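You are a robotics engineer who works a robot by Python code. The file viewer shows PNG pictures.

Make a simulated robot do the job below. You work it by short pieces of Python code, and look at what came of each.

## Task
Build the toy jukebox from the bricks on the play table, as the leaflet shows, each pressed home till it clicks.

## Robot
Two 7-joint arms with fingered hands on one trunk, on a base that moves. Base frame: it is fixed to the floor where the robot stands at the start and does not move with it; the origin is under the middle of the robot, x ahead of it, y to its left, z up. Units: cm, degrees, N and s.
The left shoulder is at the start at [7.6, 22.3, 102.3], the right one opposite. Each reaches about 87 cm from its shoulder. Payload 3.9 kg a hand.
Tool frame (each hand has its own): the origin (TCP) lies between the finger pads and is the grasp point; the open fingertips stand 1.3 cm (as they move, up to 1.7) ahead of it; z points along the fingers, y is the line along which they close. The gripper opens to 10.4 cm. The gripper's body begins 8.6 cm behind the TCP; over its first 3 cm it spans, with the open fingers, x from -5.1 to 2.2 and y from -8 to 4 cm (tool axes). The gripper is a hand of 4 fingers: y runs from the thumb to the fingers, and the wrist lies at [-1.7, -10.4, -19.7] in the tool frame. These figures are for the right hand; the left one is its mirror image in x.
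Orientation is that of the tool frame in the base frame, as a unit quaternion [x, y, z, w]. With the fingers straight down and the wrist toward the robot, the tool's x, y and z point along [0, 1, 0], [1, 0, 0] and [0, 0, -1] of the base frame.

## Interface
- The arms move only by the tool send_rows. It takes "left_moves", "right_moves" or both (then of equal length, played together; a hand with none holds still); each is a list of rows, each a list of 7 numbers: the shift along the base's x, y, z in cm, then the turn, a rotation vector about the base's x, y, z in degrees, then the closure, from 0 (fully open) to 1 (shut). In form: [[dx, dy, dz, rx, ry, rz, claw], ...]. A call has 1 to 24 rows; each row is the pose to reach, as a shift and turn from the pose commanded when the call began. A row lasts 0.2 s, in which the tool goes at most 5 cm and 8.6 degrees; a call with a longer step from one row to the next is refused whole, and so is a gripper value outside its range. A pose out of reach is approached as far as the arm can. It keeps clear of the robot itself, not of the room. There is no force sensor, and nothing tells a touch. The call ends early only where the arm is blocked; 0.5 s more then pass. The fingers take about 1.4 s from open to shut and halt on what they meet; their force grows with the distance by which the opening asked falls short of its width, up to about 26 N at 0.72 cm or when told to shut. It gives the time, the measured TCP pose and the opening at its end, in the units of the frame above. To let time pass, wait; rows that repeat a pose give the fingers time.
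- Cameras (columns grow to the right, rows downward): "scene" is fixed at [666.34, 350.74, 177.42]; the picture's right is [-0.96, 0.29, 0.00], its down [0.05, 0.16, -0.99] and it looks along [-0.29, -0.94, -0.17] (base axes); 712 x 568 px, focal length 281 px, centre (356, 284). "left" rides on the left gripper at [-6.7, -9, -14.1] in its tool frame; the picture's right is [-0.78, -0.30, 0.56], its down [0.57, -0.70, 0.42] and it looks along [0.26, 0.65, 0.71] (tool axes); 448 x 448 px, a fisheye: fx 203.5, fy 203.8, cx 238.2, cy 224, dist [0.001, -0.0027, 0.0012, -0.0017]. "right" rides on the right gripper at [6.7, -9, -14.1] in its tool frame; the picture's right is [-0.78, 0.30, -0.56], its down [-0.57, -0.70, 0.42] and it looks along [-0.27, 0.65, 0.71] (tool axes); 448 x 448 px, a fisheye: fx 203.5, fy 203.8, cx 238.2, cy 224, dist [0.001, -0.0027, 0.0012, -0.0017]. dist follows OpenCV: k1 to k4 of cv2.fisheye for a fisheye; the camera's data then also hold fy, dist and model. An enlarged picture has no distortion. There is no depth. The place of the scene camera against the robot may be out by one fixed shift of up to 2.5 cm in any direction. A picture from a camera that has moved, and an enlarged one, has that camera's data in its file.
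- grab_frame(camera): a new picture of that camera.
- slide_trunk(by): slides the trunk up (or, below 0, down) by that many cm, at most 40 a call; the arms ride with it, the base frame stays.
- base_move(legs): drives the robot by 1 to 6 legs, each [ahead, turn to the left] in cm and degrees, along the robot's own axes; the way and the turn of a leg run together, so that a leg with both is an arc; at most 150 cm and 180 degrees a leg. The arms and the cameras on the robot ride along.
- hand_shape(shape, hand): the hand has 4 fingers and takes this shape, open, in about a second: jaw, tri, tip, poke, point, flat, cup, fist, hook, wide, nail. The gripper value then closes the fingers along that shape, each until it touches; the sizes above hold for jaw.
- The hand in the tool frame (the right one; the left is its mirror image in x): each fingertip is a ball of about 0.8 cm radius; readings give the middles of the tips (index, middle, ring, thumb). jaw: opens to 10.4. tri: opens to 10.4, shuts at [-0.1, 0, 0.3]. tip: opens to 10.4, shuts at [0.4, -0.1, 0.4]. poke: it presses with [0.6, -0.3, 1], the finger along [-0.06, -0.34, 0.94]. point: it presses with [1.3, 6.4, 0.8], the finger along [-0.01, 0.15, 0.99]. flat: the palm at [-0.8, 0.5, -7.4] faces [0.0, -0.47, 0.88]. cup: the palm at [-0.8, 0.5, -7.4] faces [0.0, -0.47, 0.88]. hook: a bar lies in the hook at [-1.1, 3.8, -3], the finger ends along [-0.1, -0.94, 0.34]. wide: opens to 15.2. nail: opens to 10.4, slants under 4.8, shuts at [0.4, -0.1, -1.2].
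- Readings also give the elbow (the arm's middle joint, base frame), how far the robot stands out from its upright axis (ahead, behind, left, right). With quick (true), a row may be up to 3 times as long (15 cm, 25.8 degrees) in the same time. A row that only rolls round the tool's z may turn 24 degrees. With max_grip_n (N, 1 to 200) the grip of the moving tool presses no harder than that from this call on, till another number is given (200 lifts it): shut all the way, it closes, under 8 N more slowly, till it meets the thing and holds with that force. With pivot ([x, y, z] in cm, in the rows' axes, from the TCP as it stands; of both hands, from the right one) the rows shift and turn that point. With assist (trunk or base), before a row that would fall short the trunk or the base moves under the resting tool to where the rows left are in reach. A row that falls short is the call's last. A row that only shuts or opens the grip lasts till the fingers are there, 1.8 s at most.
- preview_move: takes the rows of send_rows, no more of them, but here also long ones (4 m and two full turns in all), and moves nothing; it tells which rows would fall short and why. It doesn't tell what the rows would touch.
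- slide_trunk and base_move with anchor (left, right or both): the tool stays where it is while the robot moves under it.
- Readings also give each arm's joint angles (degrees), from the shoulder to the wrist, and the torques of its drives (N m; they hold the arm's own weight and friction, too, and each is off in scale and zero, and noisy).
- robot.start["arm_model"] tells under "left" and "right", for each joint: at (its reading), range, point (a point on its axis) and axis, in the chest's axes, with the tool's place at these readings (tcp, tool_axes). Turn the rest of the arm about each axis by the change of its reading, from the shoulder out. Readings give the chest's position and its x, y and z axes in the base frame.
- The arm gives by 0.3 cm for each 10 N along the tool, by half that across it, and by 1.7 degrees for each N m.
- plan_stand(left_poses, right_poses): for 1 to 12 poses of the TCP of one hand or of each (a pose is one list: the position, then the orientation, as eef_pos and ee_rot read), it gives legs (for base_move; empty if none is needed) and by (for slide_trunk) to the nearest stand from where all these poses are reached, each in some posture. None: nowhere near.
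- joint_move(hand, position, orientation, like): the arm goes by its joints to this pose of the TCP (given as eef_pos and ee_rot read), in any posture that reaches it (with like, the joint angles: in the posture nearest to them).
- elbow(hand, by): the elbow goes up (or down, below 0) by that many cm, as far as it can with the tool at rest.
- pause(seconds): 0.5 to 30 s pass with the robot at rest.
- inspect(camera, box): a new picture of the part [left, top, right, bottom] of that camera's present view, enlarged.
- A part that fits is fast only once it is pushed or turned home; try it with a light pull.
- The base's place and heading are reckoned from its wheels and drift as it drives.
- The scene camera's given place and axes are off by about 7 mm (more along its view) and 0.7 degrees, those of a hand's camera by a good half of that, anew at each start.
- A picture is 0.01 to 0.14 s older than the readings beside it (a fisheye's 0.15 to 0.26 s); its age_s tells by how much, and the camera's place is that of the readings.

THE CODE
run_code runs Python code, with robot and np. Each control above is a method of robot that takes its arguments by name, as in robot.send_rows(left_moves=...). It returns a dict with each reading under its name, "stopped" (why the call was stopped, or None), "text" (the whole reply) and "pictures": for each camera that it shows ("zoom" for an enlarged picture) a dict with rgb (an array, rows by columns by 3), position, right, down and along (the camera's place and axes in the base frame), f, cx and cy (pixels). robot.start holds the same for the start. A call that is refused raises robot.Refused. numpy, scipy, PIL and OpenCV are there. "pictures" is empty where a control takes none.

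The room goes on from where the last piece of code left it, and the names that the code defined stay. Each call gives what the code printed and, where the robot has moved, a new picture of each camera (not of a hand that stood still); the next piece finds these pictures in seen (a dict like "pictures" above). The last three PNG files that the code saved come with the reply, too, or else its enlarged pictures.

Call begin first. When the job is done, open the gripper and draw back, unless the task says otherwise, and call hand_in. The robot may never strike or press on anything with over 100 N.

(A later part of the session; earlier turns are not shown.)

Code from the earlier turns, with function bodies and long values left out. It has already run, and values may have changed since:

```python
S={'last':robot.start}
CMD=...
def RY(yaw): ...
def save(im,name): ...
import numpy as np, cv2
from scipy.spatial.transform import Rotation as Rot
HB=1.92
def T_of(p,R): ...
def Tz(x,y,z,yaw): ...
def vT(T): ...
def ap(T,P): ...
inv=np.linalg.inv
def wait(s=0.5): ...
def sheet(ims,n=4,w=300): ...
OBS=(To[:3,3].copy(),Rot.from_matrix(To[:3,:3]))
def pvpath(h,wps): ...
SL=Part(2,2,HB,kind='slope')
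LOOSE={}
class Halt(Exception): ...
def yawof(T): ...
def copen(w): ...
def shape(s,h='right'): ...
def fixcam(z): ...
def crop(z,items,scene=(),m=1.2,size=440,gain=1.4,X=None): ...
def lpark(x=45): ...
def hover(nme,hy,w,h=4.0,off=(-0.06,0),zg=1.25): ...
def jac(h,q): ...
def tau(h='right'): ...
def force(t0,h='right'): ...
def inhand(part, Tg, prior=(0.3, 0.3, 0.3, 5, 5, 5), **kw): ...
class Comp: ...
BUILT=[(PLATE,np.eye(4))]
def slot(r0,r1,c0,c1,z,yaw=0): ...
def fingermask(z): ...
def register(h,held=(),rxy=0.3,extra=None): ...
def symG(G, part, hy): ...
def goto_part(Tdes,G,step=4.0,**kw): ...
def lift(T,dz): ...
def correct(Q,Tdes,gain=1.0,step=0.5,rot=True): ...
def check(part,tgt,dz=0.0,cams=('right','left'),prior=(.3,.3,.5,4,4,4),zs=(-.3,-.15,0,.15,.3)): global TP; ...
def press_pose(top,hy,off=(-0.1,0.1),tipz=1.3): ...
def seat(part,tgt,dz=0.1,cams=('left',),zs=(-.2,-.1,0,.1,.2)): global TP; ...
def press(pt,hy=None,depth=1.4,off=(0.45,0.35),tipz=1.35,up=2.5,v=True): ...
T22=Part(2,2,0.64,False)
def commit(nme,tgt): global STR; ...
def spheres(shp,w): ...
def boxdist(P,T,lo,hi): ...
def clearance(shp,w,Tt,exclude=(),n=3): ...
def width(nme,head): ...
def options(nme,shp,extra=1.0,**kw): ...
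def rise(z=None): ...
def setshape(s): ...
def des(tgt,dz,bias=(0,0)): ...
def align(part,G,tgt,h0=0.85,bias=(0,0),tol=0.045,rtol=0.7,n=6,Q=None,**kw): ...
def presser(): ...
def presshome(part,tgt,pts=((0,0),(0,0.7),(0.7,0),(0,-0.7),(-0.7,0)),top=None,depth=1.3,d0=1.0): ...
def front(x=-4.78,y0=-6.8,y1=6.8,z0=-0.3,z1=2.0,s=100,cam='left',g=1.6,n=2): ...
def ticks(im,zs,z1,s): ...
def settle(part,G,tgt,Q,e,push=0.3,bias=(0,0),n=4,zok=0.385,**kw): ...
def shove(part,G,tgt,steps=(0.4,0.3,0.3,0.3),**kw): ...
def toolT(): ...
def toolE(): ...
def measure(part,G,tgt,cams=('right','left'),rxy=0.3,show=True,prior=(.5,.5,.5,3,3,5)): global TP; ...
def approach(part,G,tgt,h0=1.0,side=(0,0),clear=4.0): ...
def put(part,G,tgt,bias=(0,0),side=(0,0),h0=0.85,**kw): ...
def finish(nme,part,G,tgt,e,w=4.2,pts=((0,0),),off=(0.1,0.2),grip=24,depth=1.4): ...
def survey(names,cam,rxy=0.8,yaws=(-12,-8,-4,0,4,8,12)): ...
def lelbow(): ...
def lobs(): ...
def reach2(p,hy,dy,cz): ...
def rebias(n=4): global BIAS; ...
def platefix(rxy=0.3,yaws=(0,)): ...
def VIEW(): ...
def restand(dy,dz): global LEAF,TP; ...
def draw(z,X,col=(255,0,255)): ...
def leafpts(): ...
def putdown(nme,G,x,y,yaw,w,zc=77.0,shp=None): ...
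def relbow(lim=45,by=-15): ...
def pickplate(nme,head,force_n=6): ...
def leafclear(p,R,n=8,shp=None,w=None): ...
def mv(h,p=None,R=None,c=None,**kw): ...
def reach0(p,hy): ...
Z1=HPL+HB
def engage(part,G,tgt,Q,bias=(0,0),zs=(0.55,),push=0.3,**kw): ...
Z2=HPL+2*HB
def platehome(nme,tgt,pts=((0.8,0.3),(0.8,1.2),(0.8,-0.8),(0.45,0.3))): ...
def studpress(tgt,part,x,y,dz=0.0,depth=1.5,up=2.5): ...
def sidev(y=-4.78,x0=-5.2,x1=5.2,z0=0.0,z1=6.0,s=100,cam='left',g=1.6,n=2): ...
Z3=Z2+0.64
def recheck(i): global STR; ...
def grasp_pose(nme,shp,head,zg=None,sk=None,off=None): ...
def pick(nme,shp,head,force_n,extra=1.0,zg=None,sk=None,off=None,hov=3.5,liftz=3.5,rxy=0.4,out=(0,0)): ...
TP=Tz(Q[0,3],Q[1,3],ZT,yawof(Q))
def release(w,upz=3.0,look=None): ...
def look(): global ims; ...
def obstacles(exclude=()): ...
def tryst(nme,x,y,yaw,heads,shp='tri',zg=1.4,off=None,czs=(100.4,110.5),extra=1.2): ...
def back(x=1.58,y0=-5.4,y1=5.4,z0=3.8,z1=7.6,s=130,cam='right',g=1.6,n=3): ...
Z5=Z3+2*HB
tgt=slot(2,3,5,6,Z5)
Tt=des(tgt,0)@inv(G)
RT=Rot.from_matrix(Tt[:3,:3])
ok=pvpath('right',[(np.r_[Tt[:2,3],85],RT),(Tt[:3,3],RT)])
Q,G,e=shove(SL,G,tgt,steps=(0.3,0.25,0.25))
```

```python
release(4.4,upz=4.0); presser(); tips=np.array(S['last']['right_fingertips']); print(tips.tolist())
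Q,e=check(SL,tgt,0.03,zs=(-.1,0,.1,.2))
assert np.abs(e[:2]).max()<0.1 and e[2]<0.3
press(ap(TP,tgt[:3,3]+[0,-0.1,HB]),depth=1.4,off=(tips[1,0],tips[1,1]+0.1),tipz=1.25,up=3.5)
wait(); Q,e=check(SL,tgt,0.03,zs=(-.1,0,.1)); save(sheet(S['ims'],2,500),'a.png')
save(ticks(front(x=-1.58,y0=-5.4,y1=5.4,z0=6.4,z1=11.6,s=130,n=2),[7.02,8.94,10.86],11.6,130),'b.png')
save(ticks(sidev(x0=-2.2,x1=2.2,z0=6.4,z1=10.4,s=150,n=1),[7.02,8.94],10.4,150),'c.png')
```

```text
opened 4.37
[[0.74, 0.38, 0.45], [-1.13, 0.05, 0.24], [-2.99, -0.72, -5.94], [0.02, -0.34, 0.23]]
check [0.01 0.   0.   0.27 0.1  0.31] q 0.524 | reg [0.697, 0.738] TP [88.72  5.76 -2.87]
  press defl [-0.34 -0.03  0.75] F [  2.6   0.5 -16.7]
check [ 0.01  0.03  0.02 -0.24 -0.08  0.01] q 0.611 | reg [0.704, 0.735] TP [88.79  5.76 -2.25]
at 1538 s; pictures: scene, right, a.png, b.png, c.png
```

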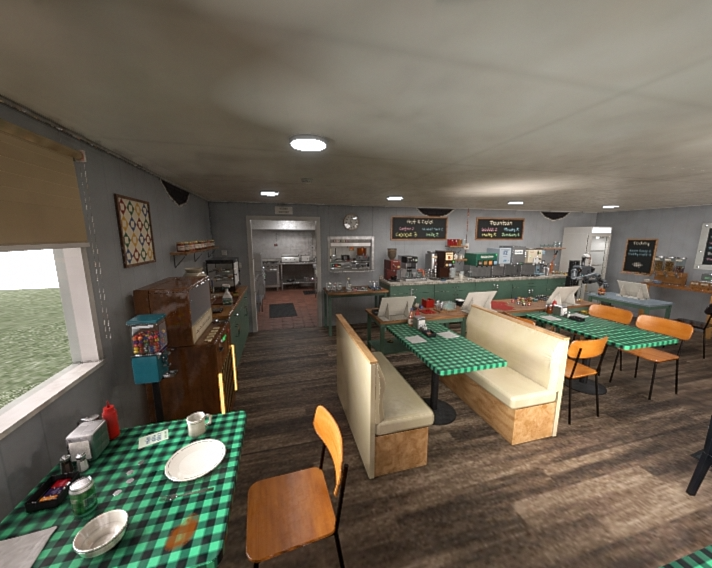

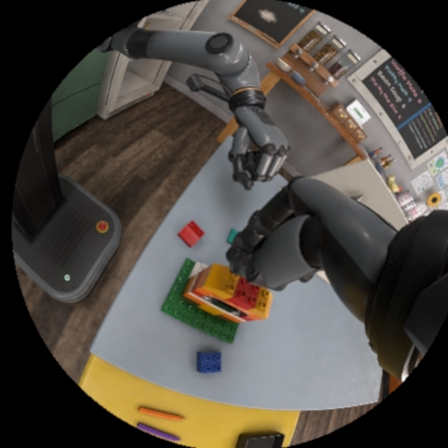

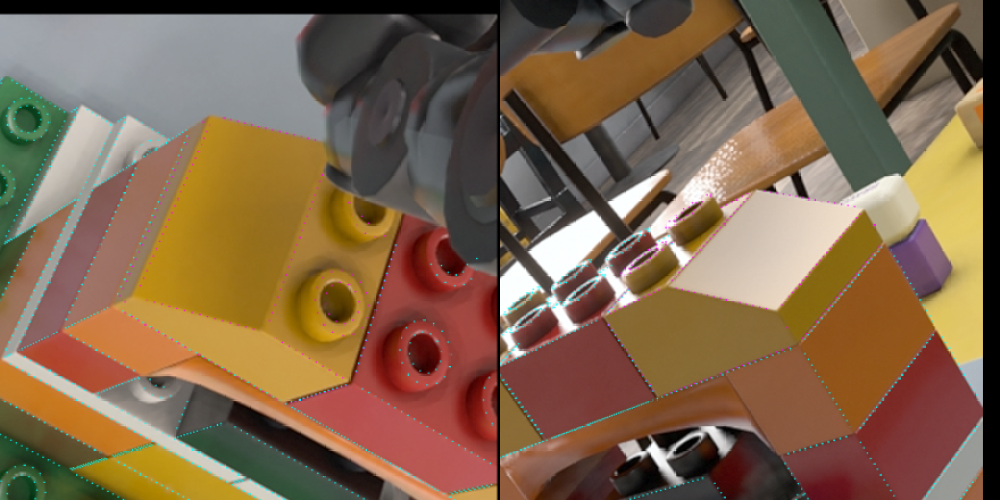

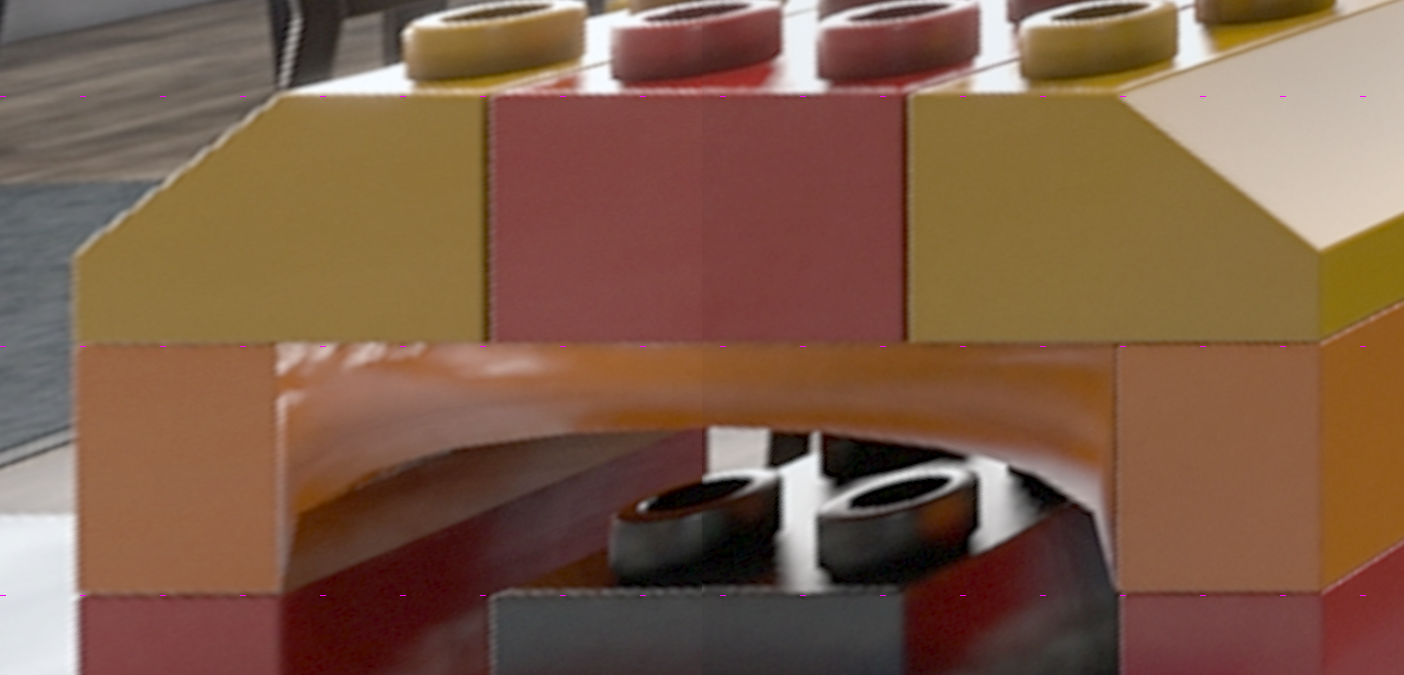

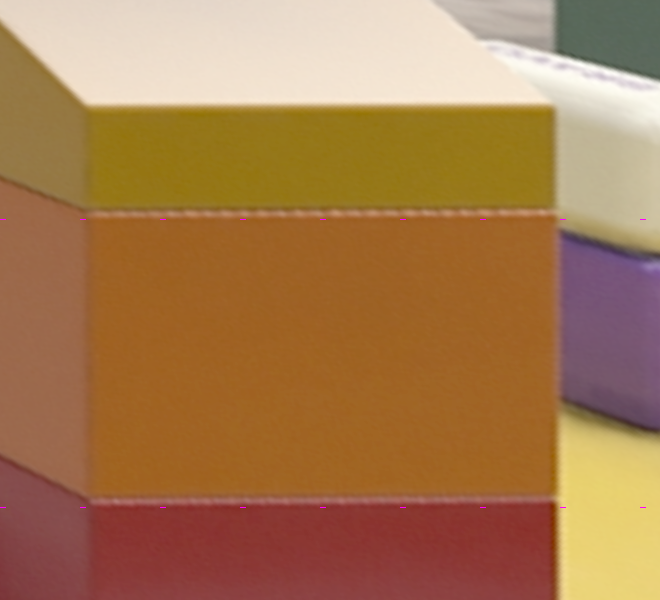

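```python
commit('s1',tgt)
lelbow(); mv('left',[48,2,80],OBS[1]); lelbow()
rise(); mv('right',[77,4,85.5],RY(150),step=2.5); relbow(lim=35,by=-10)
options('teal','nail')
Tt,hy,head=grasp_pose('teal','nail',90)
pvpath('right',[(np.r_[Tt[:2,3],80],RY(110)),(np.r_[Tt[:2,3],76],RY(hy)),(Tt[:3,3],RY(hy))]); print(S['last']['right_joint angles'])
```

```text
teal head 0 w 3.2 [('rs', 2.36), ('rss', 2.61), ('B2', 3.12)] [  66.  -13.  -79.   44.   59. -112.  169.] 1.8
teal head 90 w 3.2 [('rs', 3.48), ('rss', 3.78), ('B1', 4.71)] [ 31.  12. -68.  94.  -4. -90.  85.] 0.0
teal head 180 w 3.2 [('B19', 2.51), ('B19s', 2.53), ('B18', 2.55)] [ 39.  26. -59.  97.  57. -57. -18.] 0.0
teal head 270 w 3.2 [('rs', 3.31), ('rss', 3.59), ('B18', 4.13)] [  61.   -4.  -52.   44.   80. -103. -117.] 0.0
['every row is in reach']
[40.6, 33.8, -50.7, 124.1, 46.7, -75.5, 17.8]
at 1542 s; pictures: scene, right, left
```

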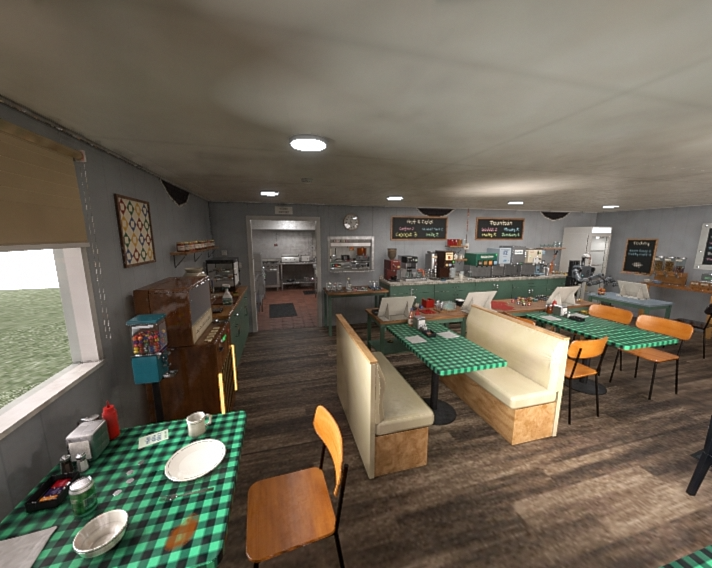

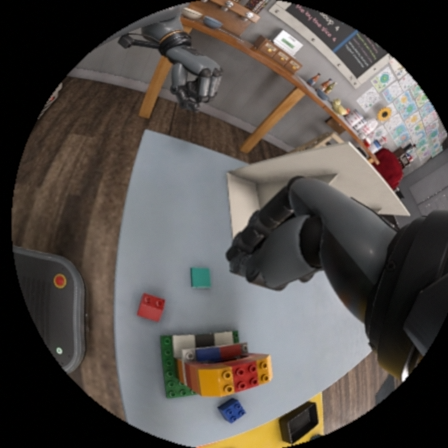

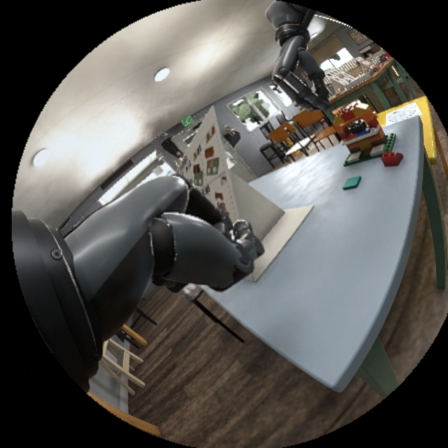

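```python
mv('right',np.r_[Tt[:2,3],81],RY(110),step=2,astep=6); mv('right',np.r_[Tt[:2,3],77],RY(hy),step=1.5,astep=6)
SAFE=77
G=pick('teal','nail',90,5)
SAFE=85.5
print(S['last']['right_fingertips'],S['last']['right_joint angles'])
```

```text
clear [('rs', 3.48), ('rss', 3.78), ('B1', 4.71)]
teal [75.14  6.64 -0.51] {'n': 131, 'med': 0.25, 'inl': 0.82, 'q': 0.661} [31.7, 10.7, -65.1, 97.8, -4.1, -94.1, 81.8] 4.27
 low fix [ 0.1  -0.01  0.03] 0.777
 shut 2.82
 held 2.57 G [ 0.46  0.05 -0.04] tilt [ 0.3 -4.5] yaw -0.9 {'n': 152, 'med': 0.16, 'inl': 0.98, 'q': 0.806}
[[0.91, 1.89, -1.2], [-1.09, -0.35, -5.55], [-3.0, -0.45, -6.33], [0.18, -2.16, -1.32]] [31.9, 11.5, -65.7, 98.8, -3.7, -94.5, 82.5]
at 1556 s; pictures: scene, right, a.png
```

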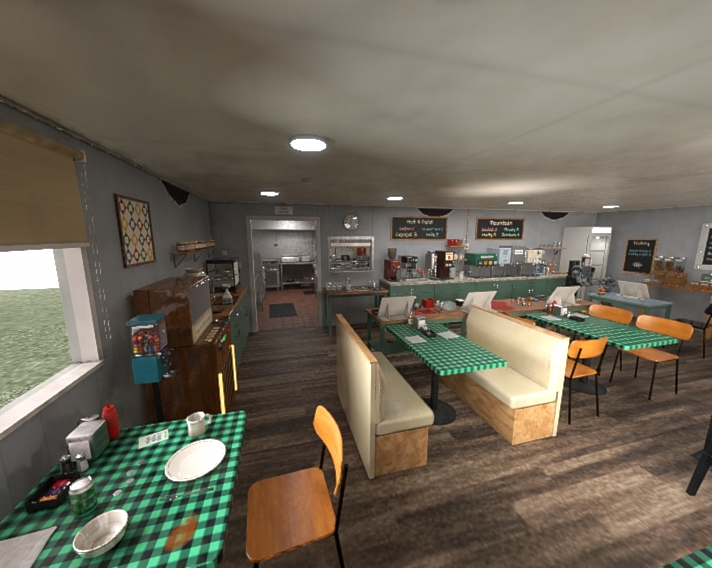

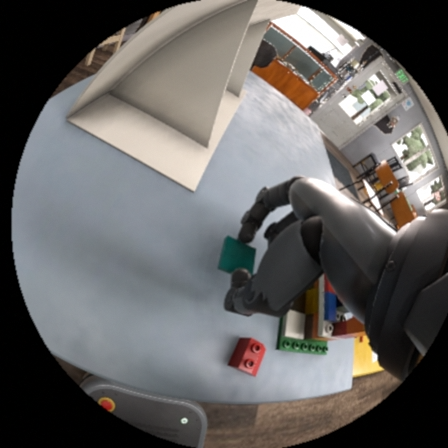

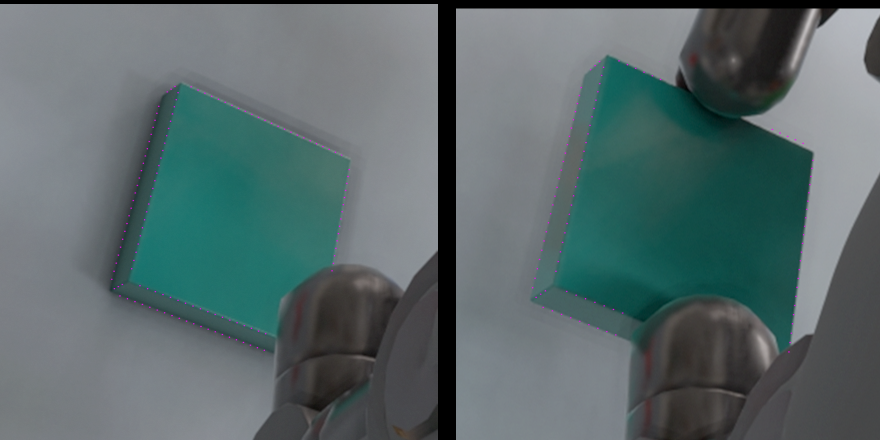

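```python
G=symG(G,T22,168); tgt=slot(2,3,3,4,Z5+HB)
Tt=des(tgt,0)@inv(G); RT=Rot.from_matrix(Tt[:3,:3]); print(Tt[:3,3].round(1),np.degrees(np.arctan2(Tt[1,1],Tt[0,1])),clearance('nail',4.0,Tt,['teal'],n=4))
mv('right',[76,5.5,79],RY(100),step=1.0,astep=4); mv('right',[77,5,85],RY(140),step=1.0,astep=4); wait()
G,Q,z,info=inhand(T22,G,prior=(.2,.2,.2,8,8,8)); print(G[:3,3].round(2),vT(Tz(0,0,0,-yawof(Q))@T_of([0,0,0],Rot.from_matrix(Q[:3,:3])))[3:5].round(1),info,S['last']['right_opening'],S['last']['right_joint angles'])
assert info['q']>0.4
Tt=des(tgt,0)@inv(G); RT=Rot.from_matrix(Tt[:3,:3])
ok=pvpath('right',[(np.r_[Tt[:2,3],85],RT),(Tt[:3,3],RT)]); assert ok
mv('right',np.r_[Tt[:2,3],85],RT,step=1.5,astep=4)
G=approach(T22,G,tgt,h0=1.3); Q,G,e=align(T22,G,tgt,h0=0.9); save(sheet(S['ims'],2,500),'a.png'); print(S['last']['right_joint angles'])
```

```text
[88.9  6.2 80.8] 168.05369301705173 [('B19s', 0.78), ('B19', 0.8), ('B18', 1.46), ('B20', 1.46)]
[ 0.42 -0.04 -0.01] [3.8 1.2] {'n': 162, 'med': 0.09, 'inl': 0.92, 'q': 0.726} 2.54 [39.3, 31.7, -51.9, 123.5, 38.0, -78.0, 27.8]
['every row is in reach']
err [ 0.22 -0.14  1.74 -1.83 -0.98 -0.55] q 0.635 | reg [0.676, 0.732] TP [88.79  5.77 -2.17] G [ 0.55 -0.22 -0.27] op 2.54
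err [ 0.01  0.02  0.95 -0.11 -0.04  0.17] q 0.665 | reg [0.685, 0.729] TP [88.84  5.73 -2.35] G [ 0.54 -0.22 -0.26] op 2.54
[33.4, 47.1, -38.0, 118.5, 75.4, -72.2, -20.4]
at 1568 s; pictures: scene, right, left, a.png
```

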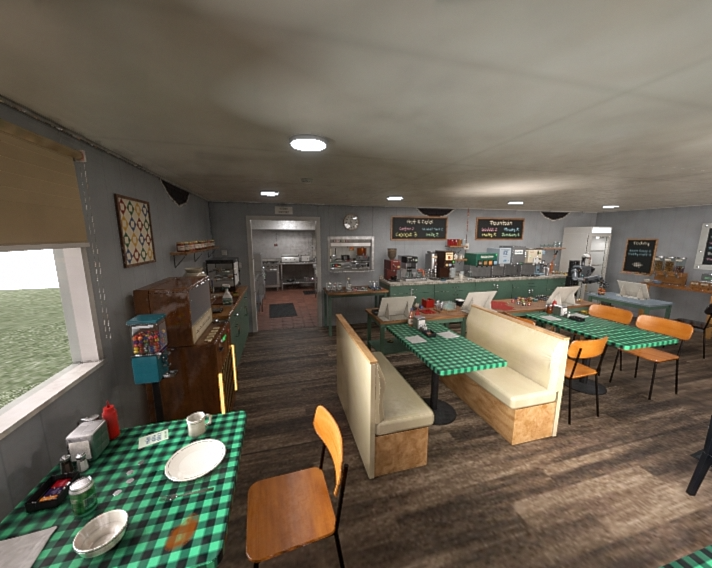

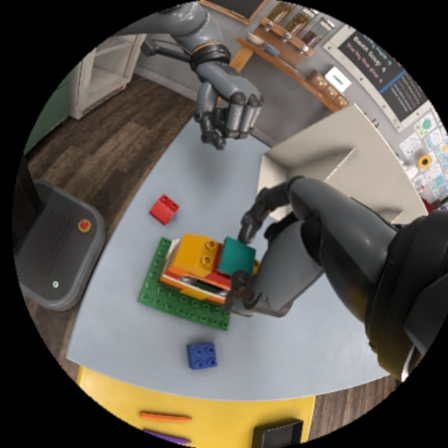

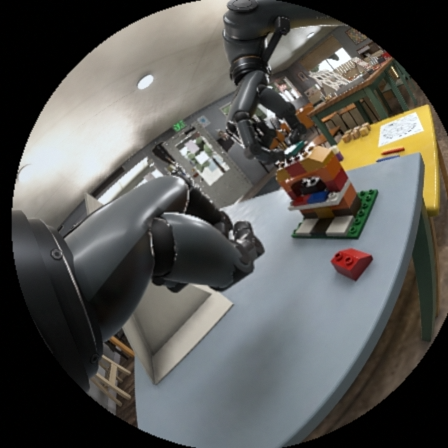

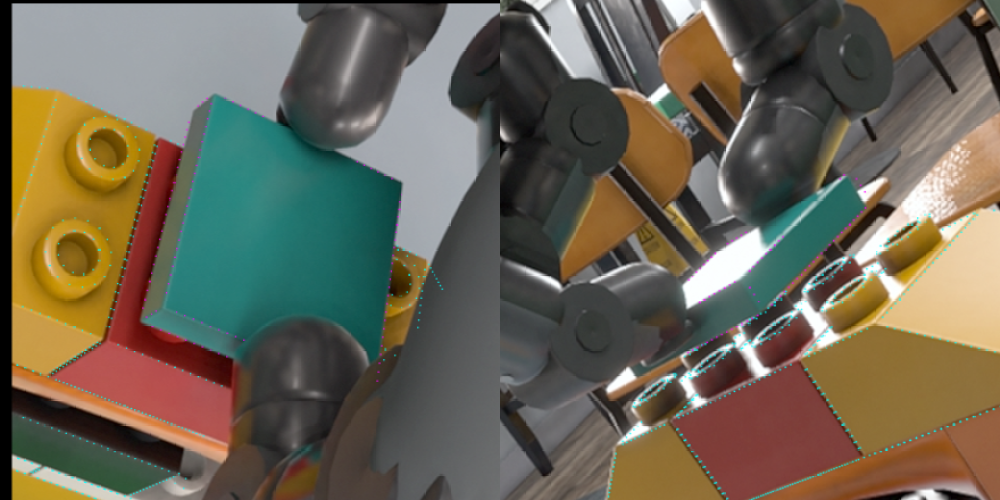

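```python
Q,G,e=engage(T22,G,tgt,Q,push=0.15); print(e.round(2))
if not (e[2]<0.385 and np.abs(e[:2]).max()<0.07): Q,G,e=settle(T22,G,tgt,Q,e,push=0.15,n=2); print(e.round(2))
```

```text
err [0.01 0.06 0.54 0.1  0.21 0.2 ] q 0.719 | reg [0.687, 0.744] TP [88.84  5.76 -2.31] G [ 0.53 -0.22 -0.26] op 2.51
err [-0.04  0.07  0.57  0.15 -2.61  0.42] q 0.677 | reg [0.686, 0.742] TP [88.83  5.74 -2.32] G [ 0.53 -0.17 -0.28] op 2.55
err [-0.07 -0.03  0.56  0.05 -2.59  0.46] q 0.67 | reg [0.68, 0.743] TP [88.88  5.75 -2.35] G [ 0.54 -0.16 -0.28] op 2.55
err [ 0.03 -0.01  0.45  0.43 -2.59  0.34] q 0.669 | reg [0.688, 0.739] TP [88.83  5.73 -2.36] G [ 0.53 -0.16 -0.28] op 2.55
err [ 0.03 -0.01  0.37 -0.26 -2.12  0.02] q 0.675 | reg [0.689, 0.739] TP [88.84  5.78 -2.3 ] G [ 0.53 -0.14 -0.29] op 2.59
F [-0.3  0.4 -3.4] defl [-0.    0.01  0.14]
[ 0.03 -0.01  0.37 -0.26 -2.12  0.02]
at 1573 s; pictures: scene, right, a.png
```

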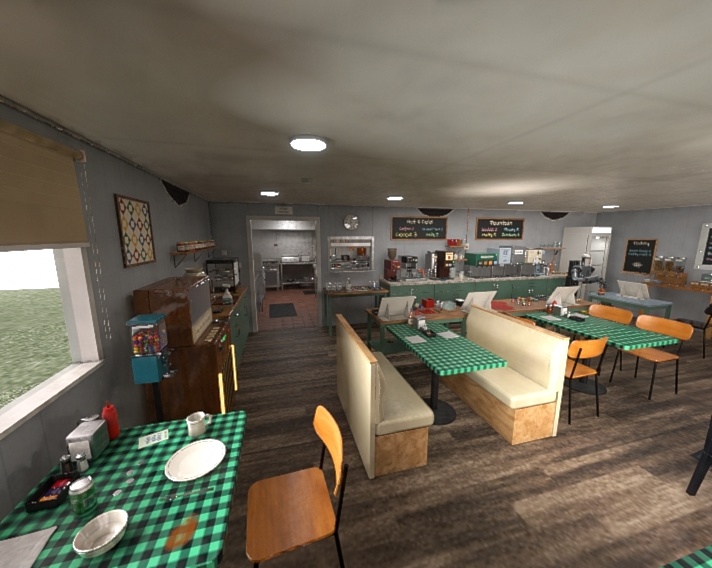

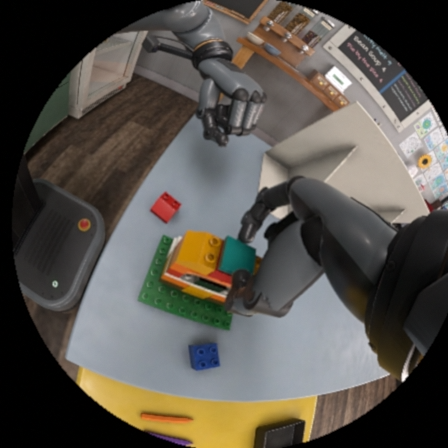

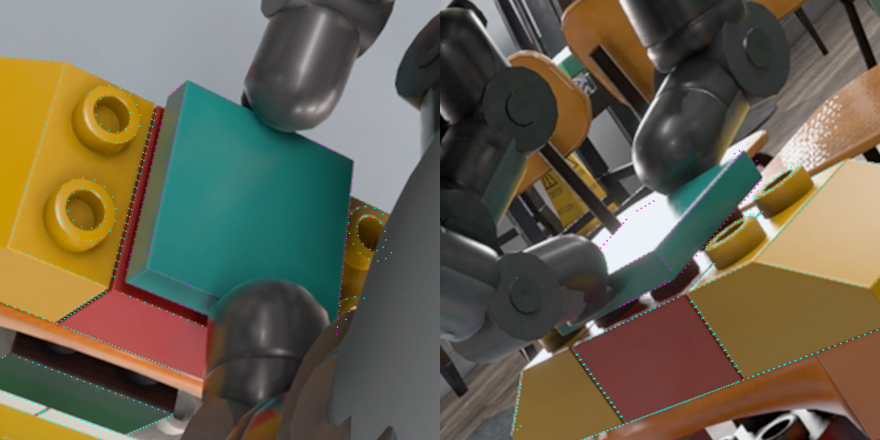

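```python
Q,G,e=shove(T22,G,tgt,steps=(0.2,))
print(S['last']['right_fingertips'])
```

```text
err [ 0.03 -0.01  0.34 -0.58 -0.85  0.05] q 0.695 | reg [0.687, 0.742] TP [88.86  5.77 -2.3 ] G [ 0.54 -0.18 -0.31] op 2.56
   F [-1.4  0.  -2.9] defl [-0.03  0.01  0.3 ]
[[0.92, 1.91, -1.23], [-1.09, -0.35, -5.55], [-3.0, -0.45, -6.33], [0.03, -2.28, -1.27]]
at 1574 s; pictures: scene, a.png
```

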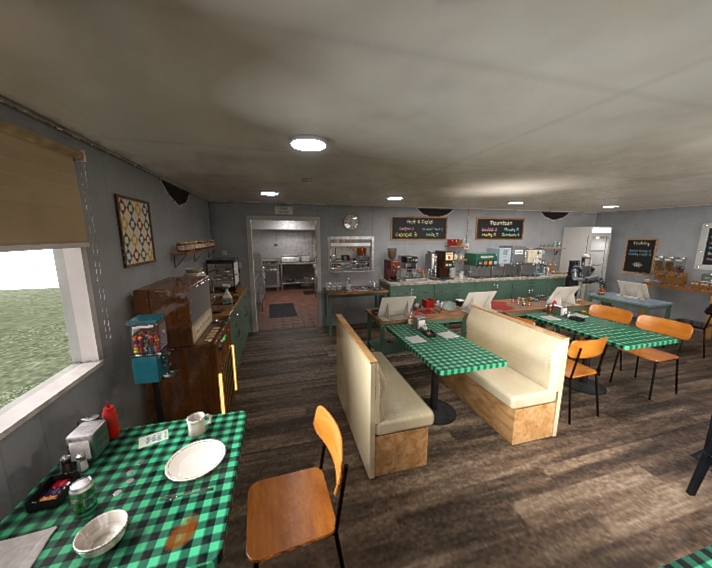

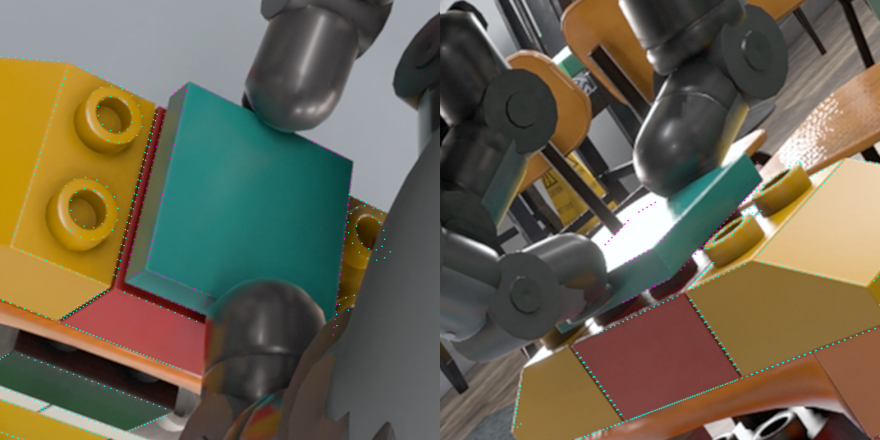

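```python
release(4.0,upz=4.6); wait()
Q,e=check(T22,tgt,0.33,zs=(-.15,0,.15)); save(sheet(S['ims'],2,440),'a.png'); print(CMD['right']['p'],S['last']['right_joint angles'])
```

```text
opened 4.14
check [ 0.02 -0.01  0.35 -0.51 -0.49  0.23] q 0.658 | reg [0.685, 0.743] TP [88.83  5.73 -2.37]
[88.634  6.312 85.583] [36.2, 48.1, -35.1, 120.5, 78.8, -75.5, -17.7]
at 1579 s; pictures: scene, right, a.png
```

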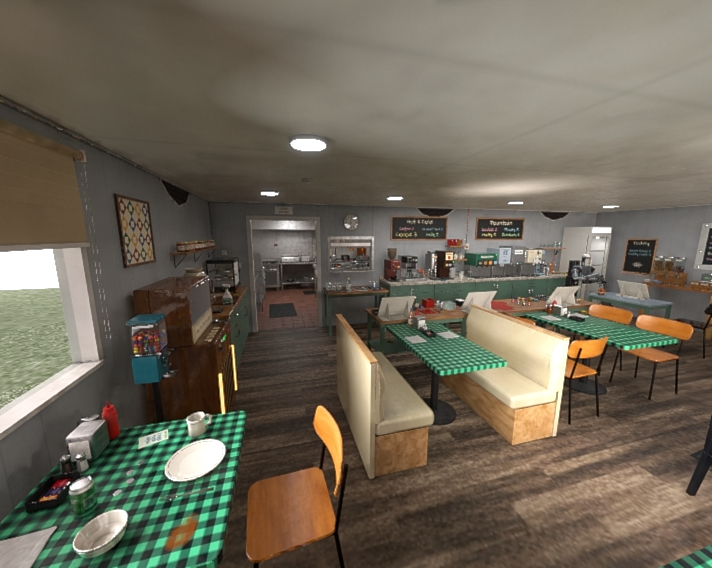

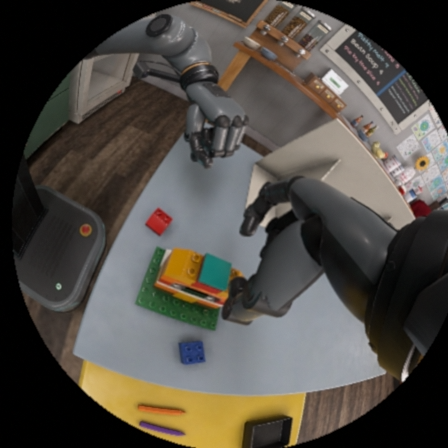

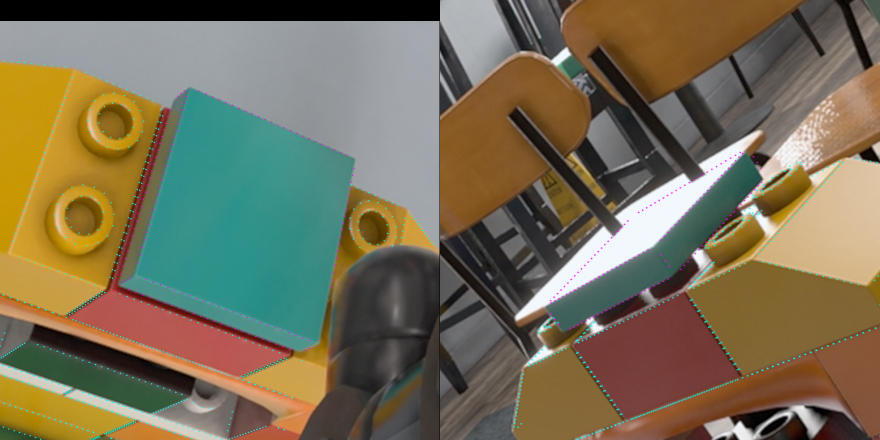

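```python
mv('right',CMD['right']['p']+[0,0,0.6]); presser(); print(S['last']['right_fingertips'])
press(ap(TP,tgt[:3,3]+[0,0,T22.h+0.3]),depth=1.3,up=3.0); wait()
Q,e=check(T22,tgt,0.05,zs=(-.1,0,.1,.2)); save(sheet(S['ims'],2,440),'a.png')
save(ticks(front(x=-1.58,y0=-3,y1=3,z0=10.2,z1=12.2,s=200,n=1),[10.86,11.48],12.2,200),'b.png')
```

```text
[[0.7, 0.38, 0.44], [-1.15, 0.14, 0.34], [-2.98, -0.75, -5.57], [-0.03, -0.54, 0.24]]
  press defl [-0.11 -0.    0.82] F [ -0.4   3.4 -16.5]
check [ 0.   -0.01  0.02  0.12 -0.49  0.15] q 0.727 | reg [0.705, 0.743] TP [88.84  5.76 -2.18]
at 1601 s; pictures: scene, right, a.png, b.png
```

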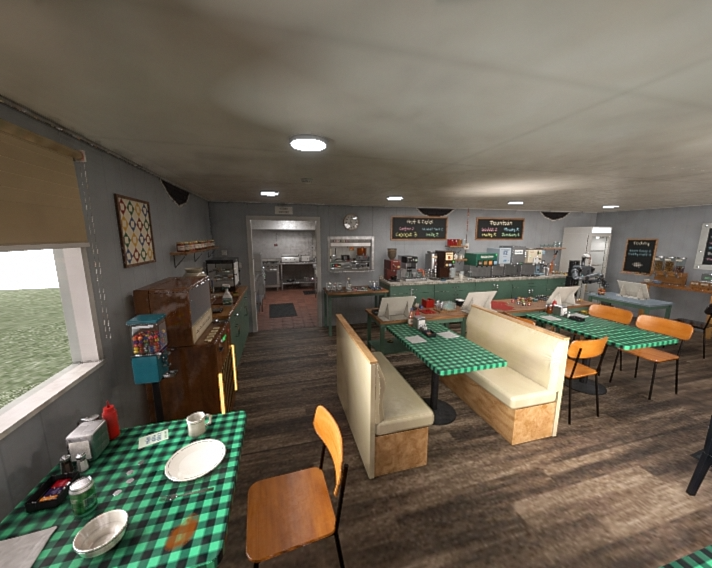

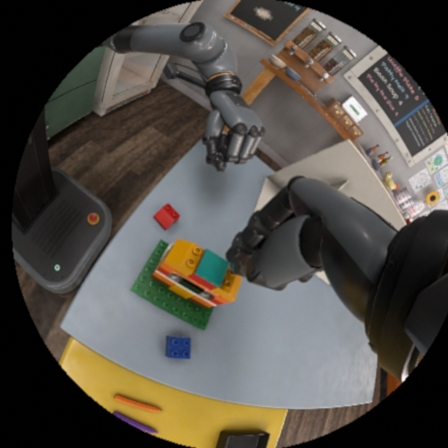

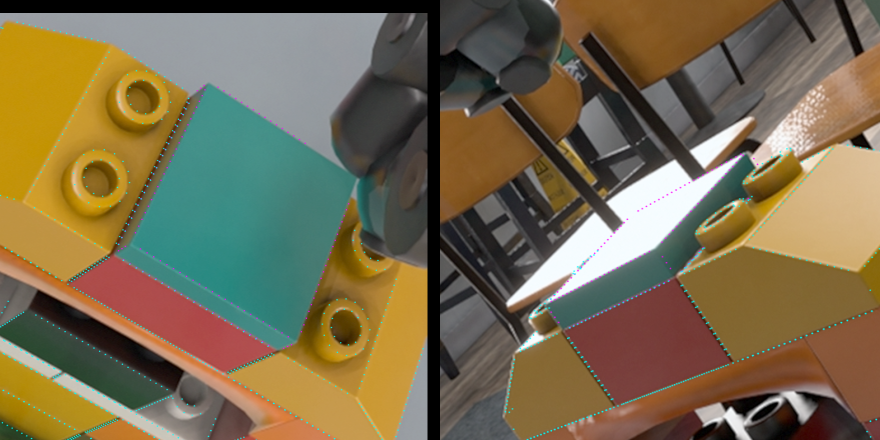

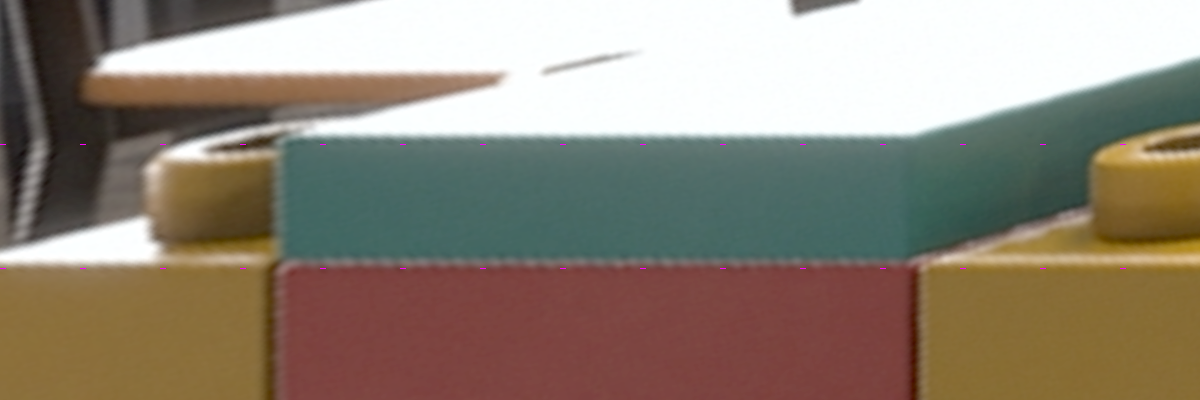

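```python
for x,y,d,up in ((0.5,0,1.3,0.8),(0,0.45,1.3,0.8),(0,0,1.5,3.2)):
    press(ap(TP,tgt[:3,3]+[x,y,T22.h]),depth=d,up=up)
wait(); Q,e=check(T22,tgt,0.03,zs=(-.1,0,.1)); save(sheet(S['ims'],2,440),'a.png')
commit('teal',tgt); print(len(BUILT),list(LOOSE))
```

```text
press defl [-0.24  0.09  1.03] F [  1.    1.4 -19.8]
  press defl [-0.18  0.06  1.03] F [  1.3  -0.7 -21.7]
  press defl [-0.04  0.18  1.36] F [  1.3   0.6 -25.6]
check [ 0.    0.    0.02  0.18 -0.48  0.12] q 0.743 | reg [0.698, 0.744] TP [88.77  5.77 -2.3 ]
22 ['blue', 'rs']
at 1626 s; pictures: scene, a.png
```

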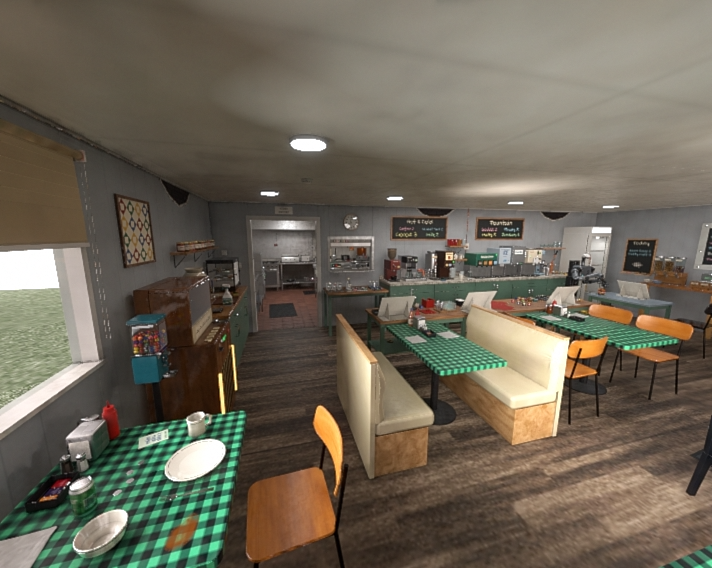

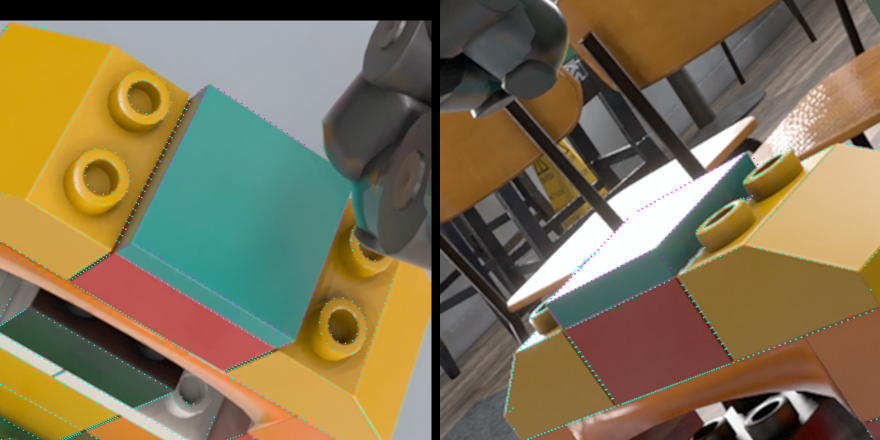

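```python
rise(86)
zs=[0.62,Z1,Z2,Z3,Z3+HB,Z5,Z5+HB]
a=ticks(front(x=-1.58,y0=-5.4,y1=5.4,z0=5.4,z1=12,s=110,n=2),zs,12,110)
save(a,'a.png')
b1=ticks(front(x=-3.18,y0=-5.4,y1=5.4,z0=4.0,z1=6.2,s=110,n=3),zs+[Z3+0.62],6.2,110)
b2=ticks(front(x=-1.58,y0=-5.4,y1=5.4,z0=0.8,z1=4.2,s=110,n=3),zs,4.2,110)
b3=ticks(front(x=-4.78,y0=-5.4,y1=5.4,z0=-0.3,z1=1.7,s=110,n=3),zs+[1.24],1.7,110)
w=min(b1.shape[1],b2.shape[1],b3.shape[1]); save(np.vstack([b1[:,:w],b2[:,:w],b3[:,:w]]),'b.png')
c1=sidev(x0=-5.2,x1=2.2,z0=5.4,z1=10.2,s=95,n=1); c2=sidev(x0=-5.2,x1=2.2,z0=0.2,z1=5.4,s=95,n=1)
save(np.vstack([c1,c2]),'c.png')
```

```text
at 1645 s; pictures: a.png, b.png, c.png
```

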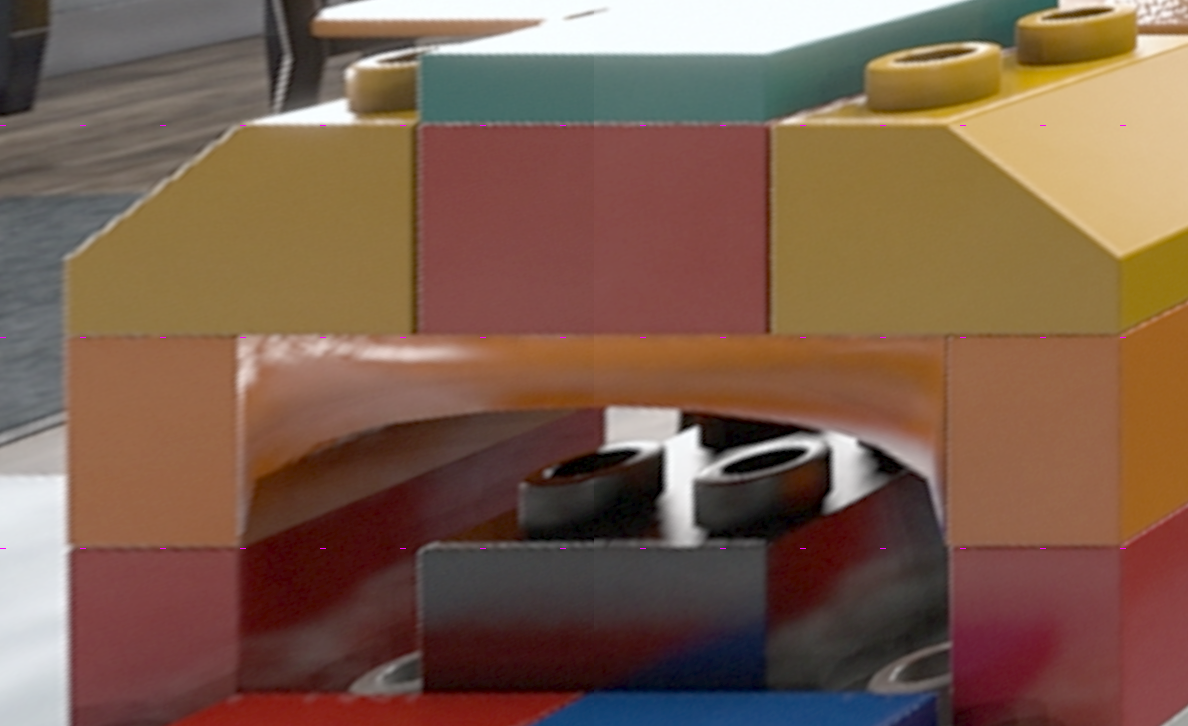

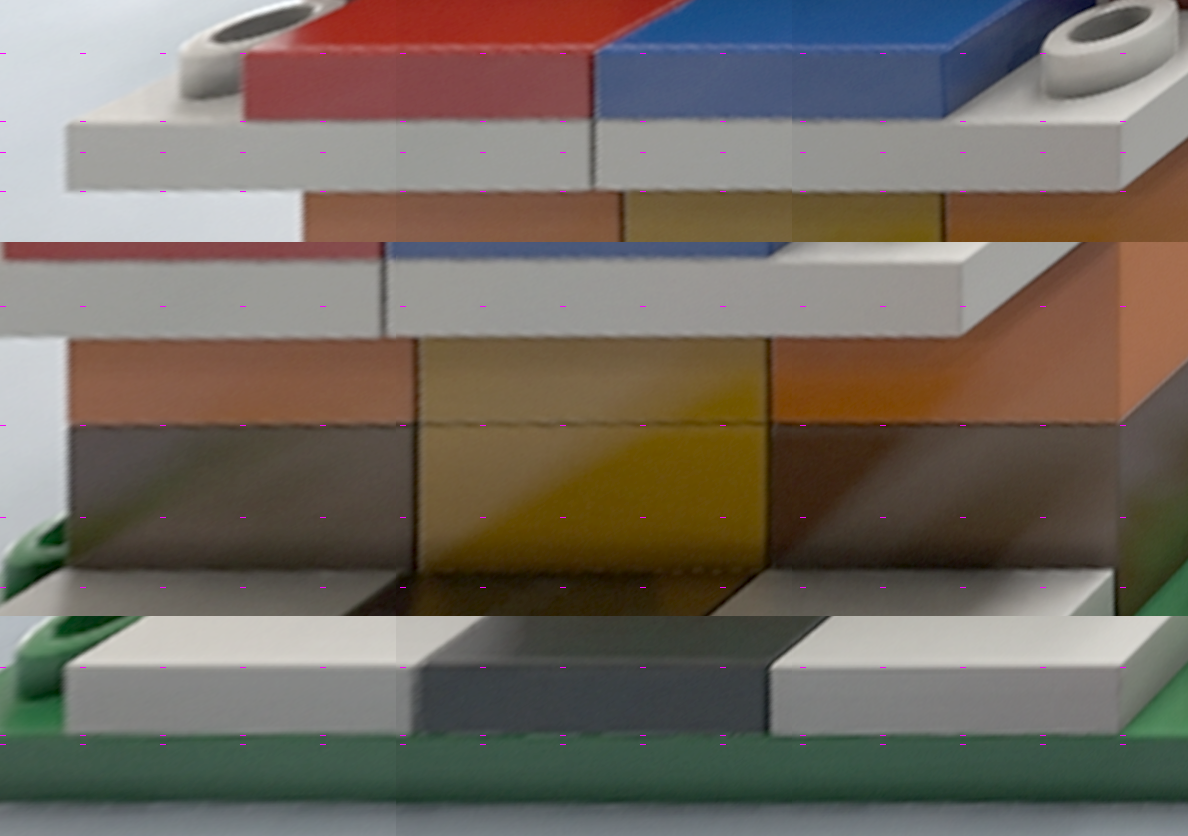

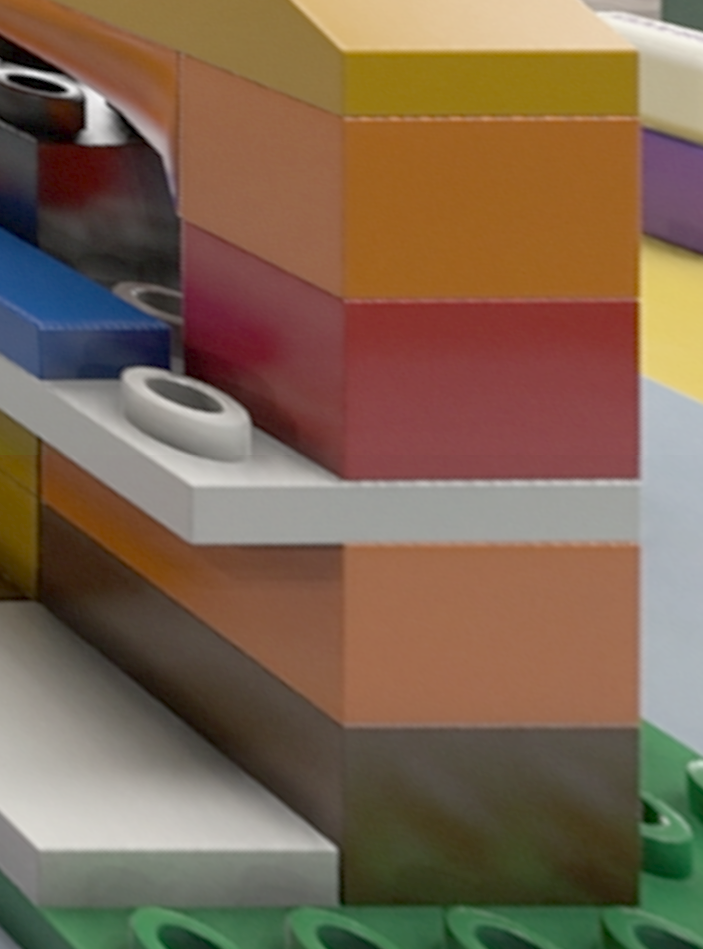

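```python
Rb=Rot.from_euler('y',22,degrees=True)*RY(178); print(Rb.apply([0,0,1]).round(2))
pB=np.array([99,14,78.5]); print(clearance('tri',0.2,T_of(pB,Rb),[],n=3))
ok=pvpath('right',[([99,14,86],RY(178)),(pB,Rb)]); assert ok
mv('right',[99,14,86],RY(178),step=2.5); mv('right',pB,Rb,step=1.5,astep=5); wait()
a1=back(y0=-5.4,y1=5.4,z0=5.8,z1=11.9,s=95,n=2); a2=back(y0=-5.4,y1=5.4,z0=0.2,z1=5.8,s=95,n=2)
save(np.vstack([a1,a2]),'a.png')
```

```text
[-0.37  0.   -0.93]
[('blues', 5.7), ('blue', 5.85), ('B18', 6.75)]
['every row is in reach']
at 1655 s; pictures: scene, right, a.png
```

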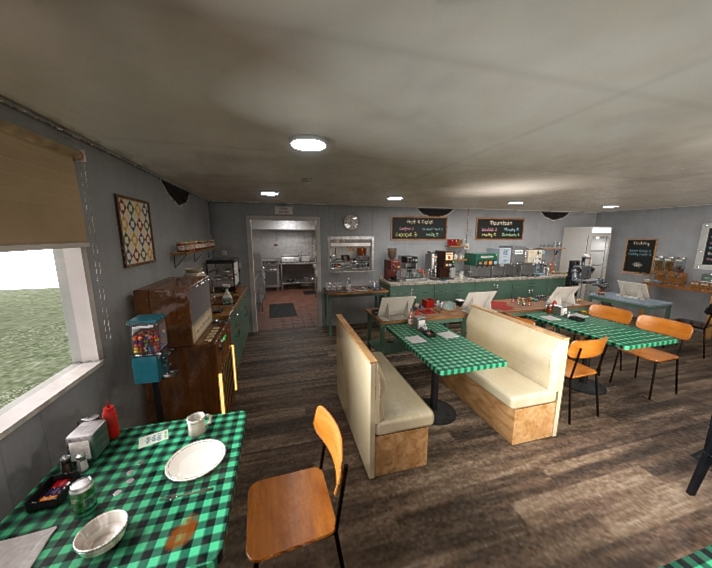

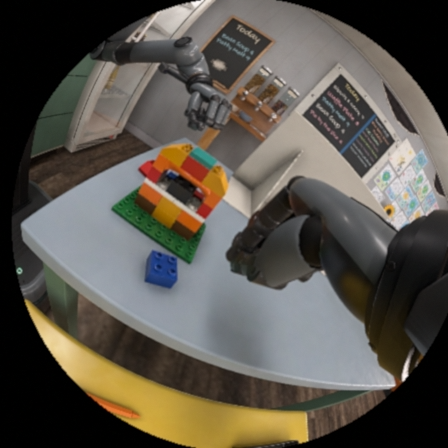

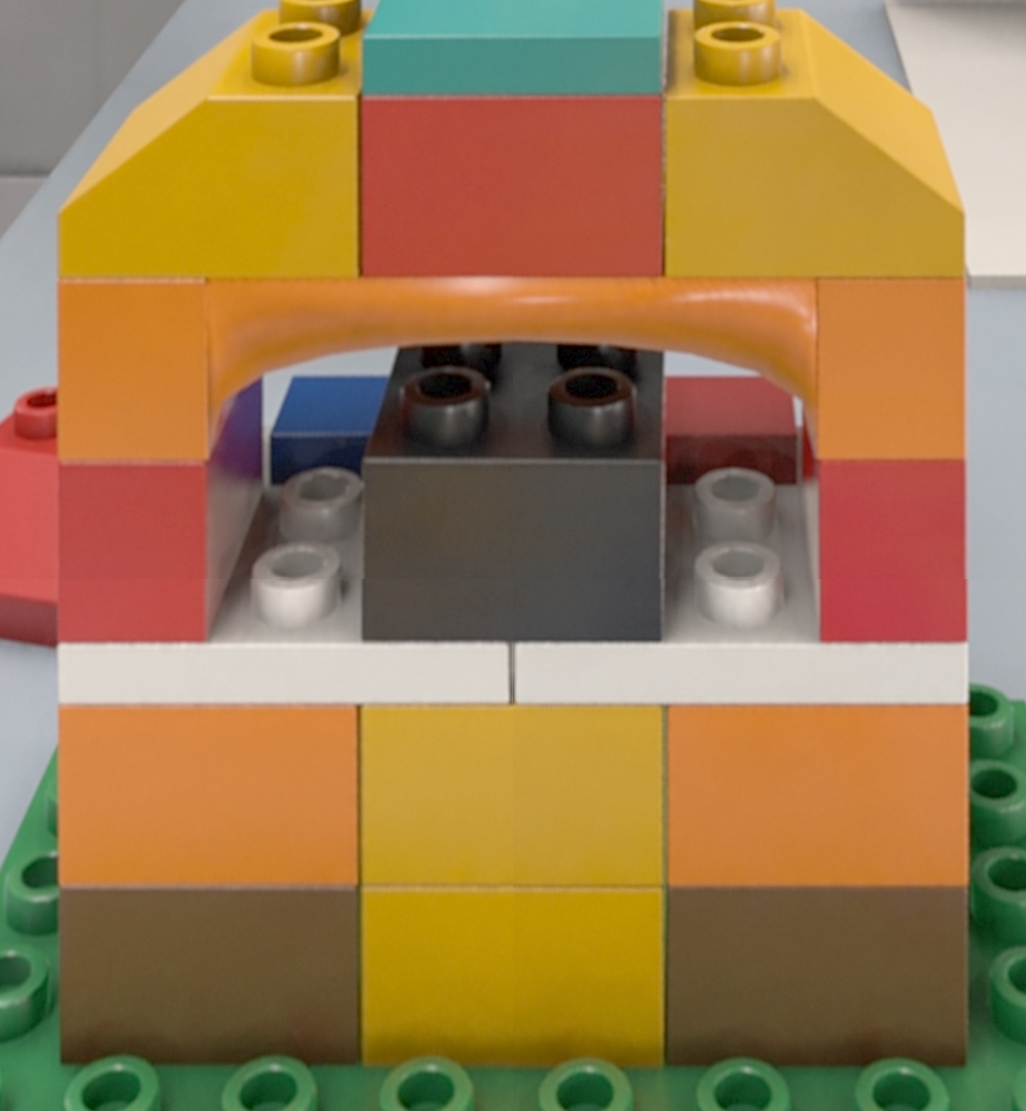

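```python
a1=back(y0=-5.2,y1=-1.2,z0=8.2,z1=9.8,s=300,n=1,g=1.2); a2=back(y0=1.2,y1=5.2,z0=8.2,z1=9.8,s=300,n=1,g=1.2)
w=min(a1.shape[1],a2.shape[1]); save(np.vstack([a1[:,:w],a2[:,:w]]),'a.png')
for i in (20,18,19,21,17): print(i,end=' '); recheck(i)
```

```text
20 check [-0.06 -0.04 -0.01 -0.27  1.16 -0.18] q 0.564 | reg [0.643, 0.768] TP [88.91  5.75 -2.11]
18 check [ 0.02  0.02 -0.01 -0.09 -0.87 -0.19] q 0.709 | reg [0.639, 0.765] TP [88.92  5.76 -2.04]
19 check [ 0.    0.03  0.03 -0.22 -0.38  0.08] q 0.825 | reg [0.65, 0.755] TP [88.85  5.75 -2.13]
21 check [-0.03 -0.02 -0.01  0.24  0.6  -0.07] q 0.748 | reg [0.639, 0.75] TP [88.89  5.75 -2.13]
17 check [-0.03 -0.01  0.05 -0.16 -0.02 -0.17] q 0.775 | reg [0.647, 0.761] TP [88.86  5.75 -2.11]
at 1692 s; pictures: a.png
```

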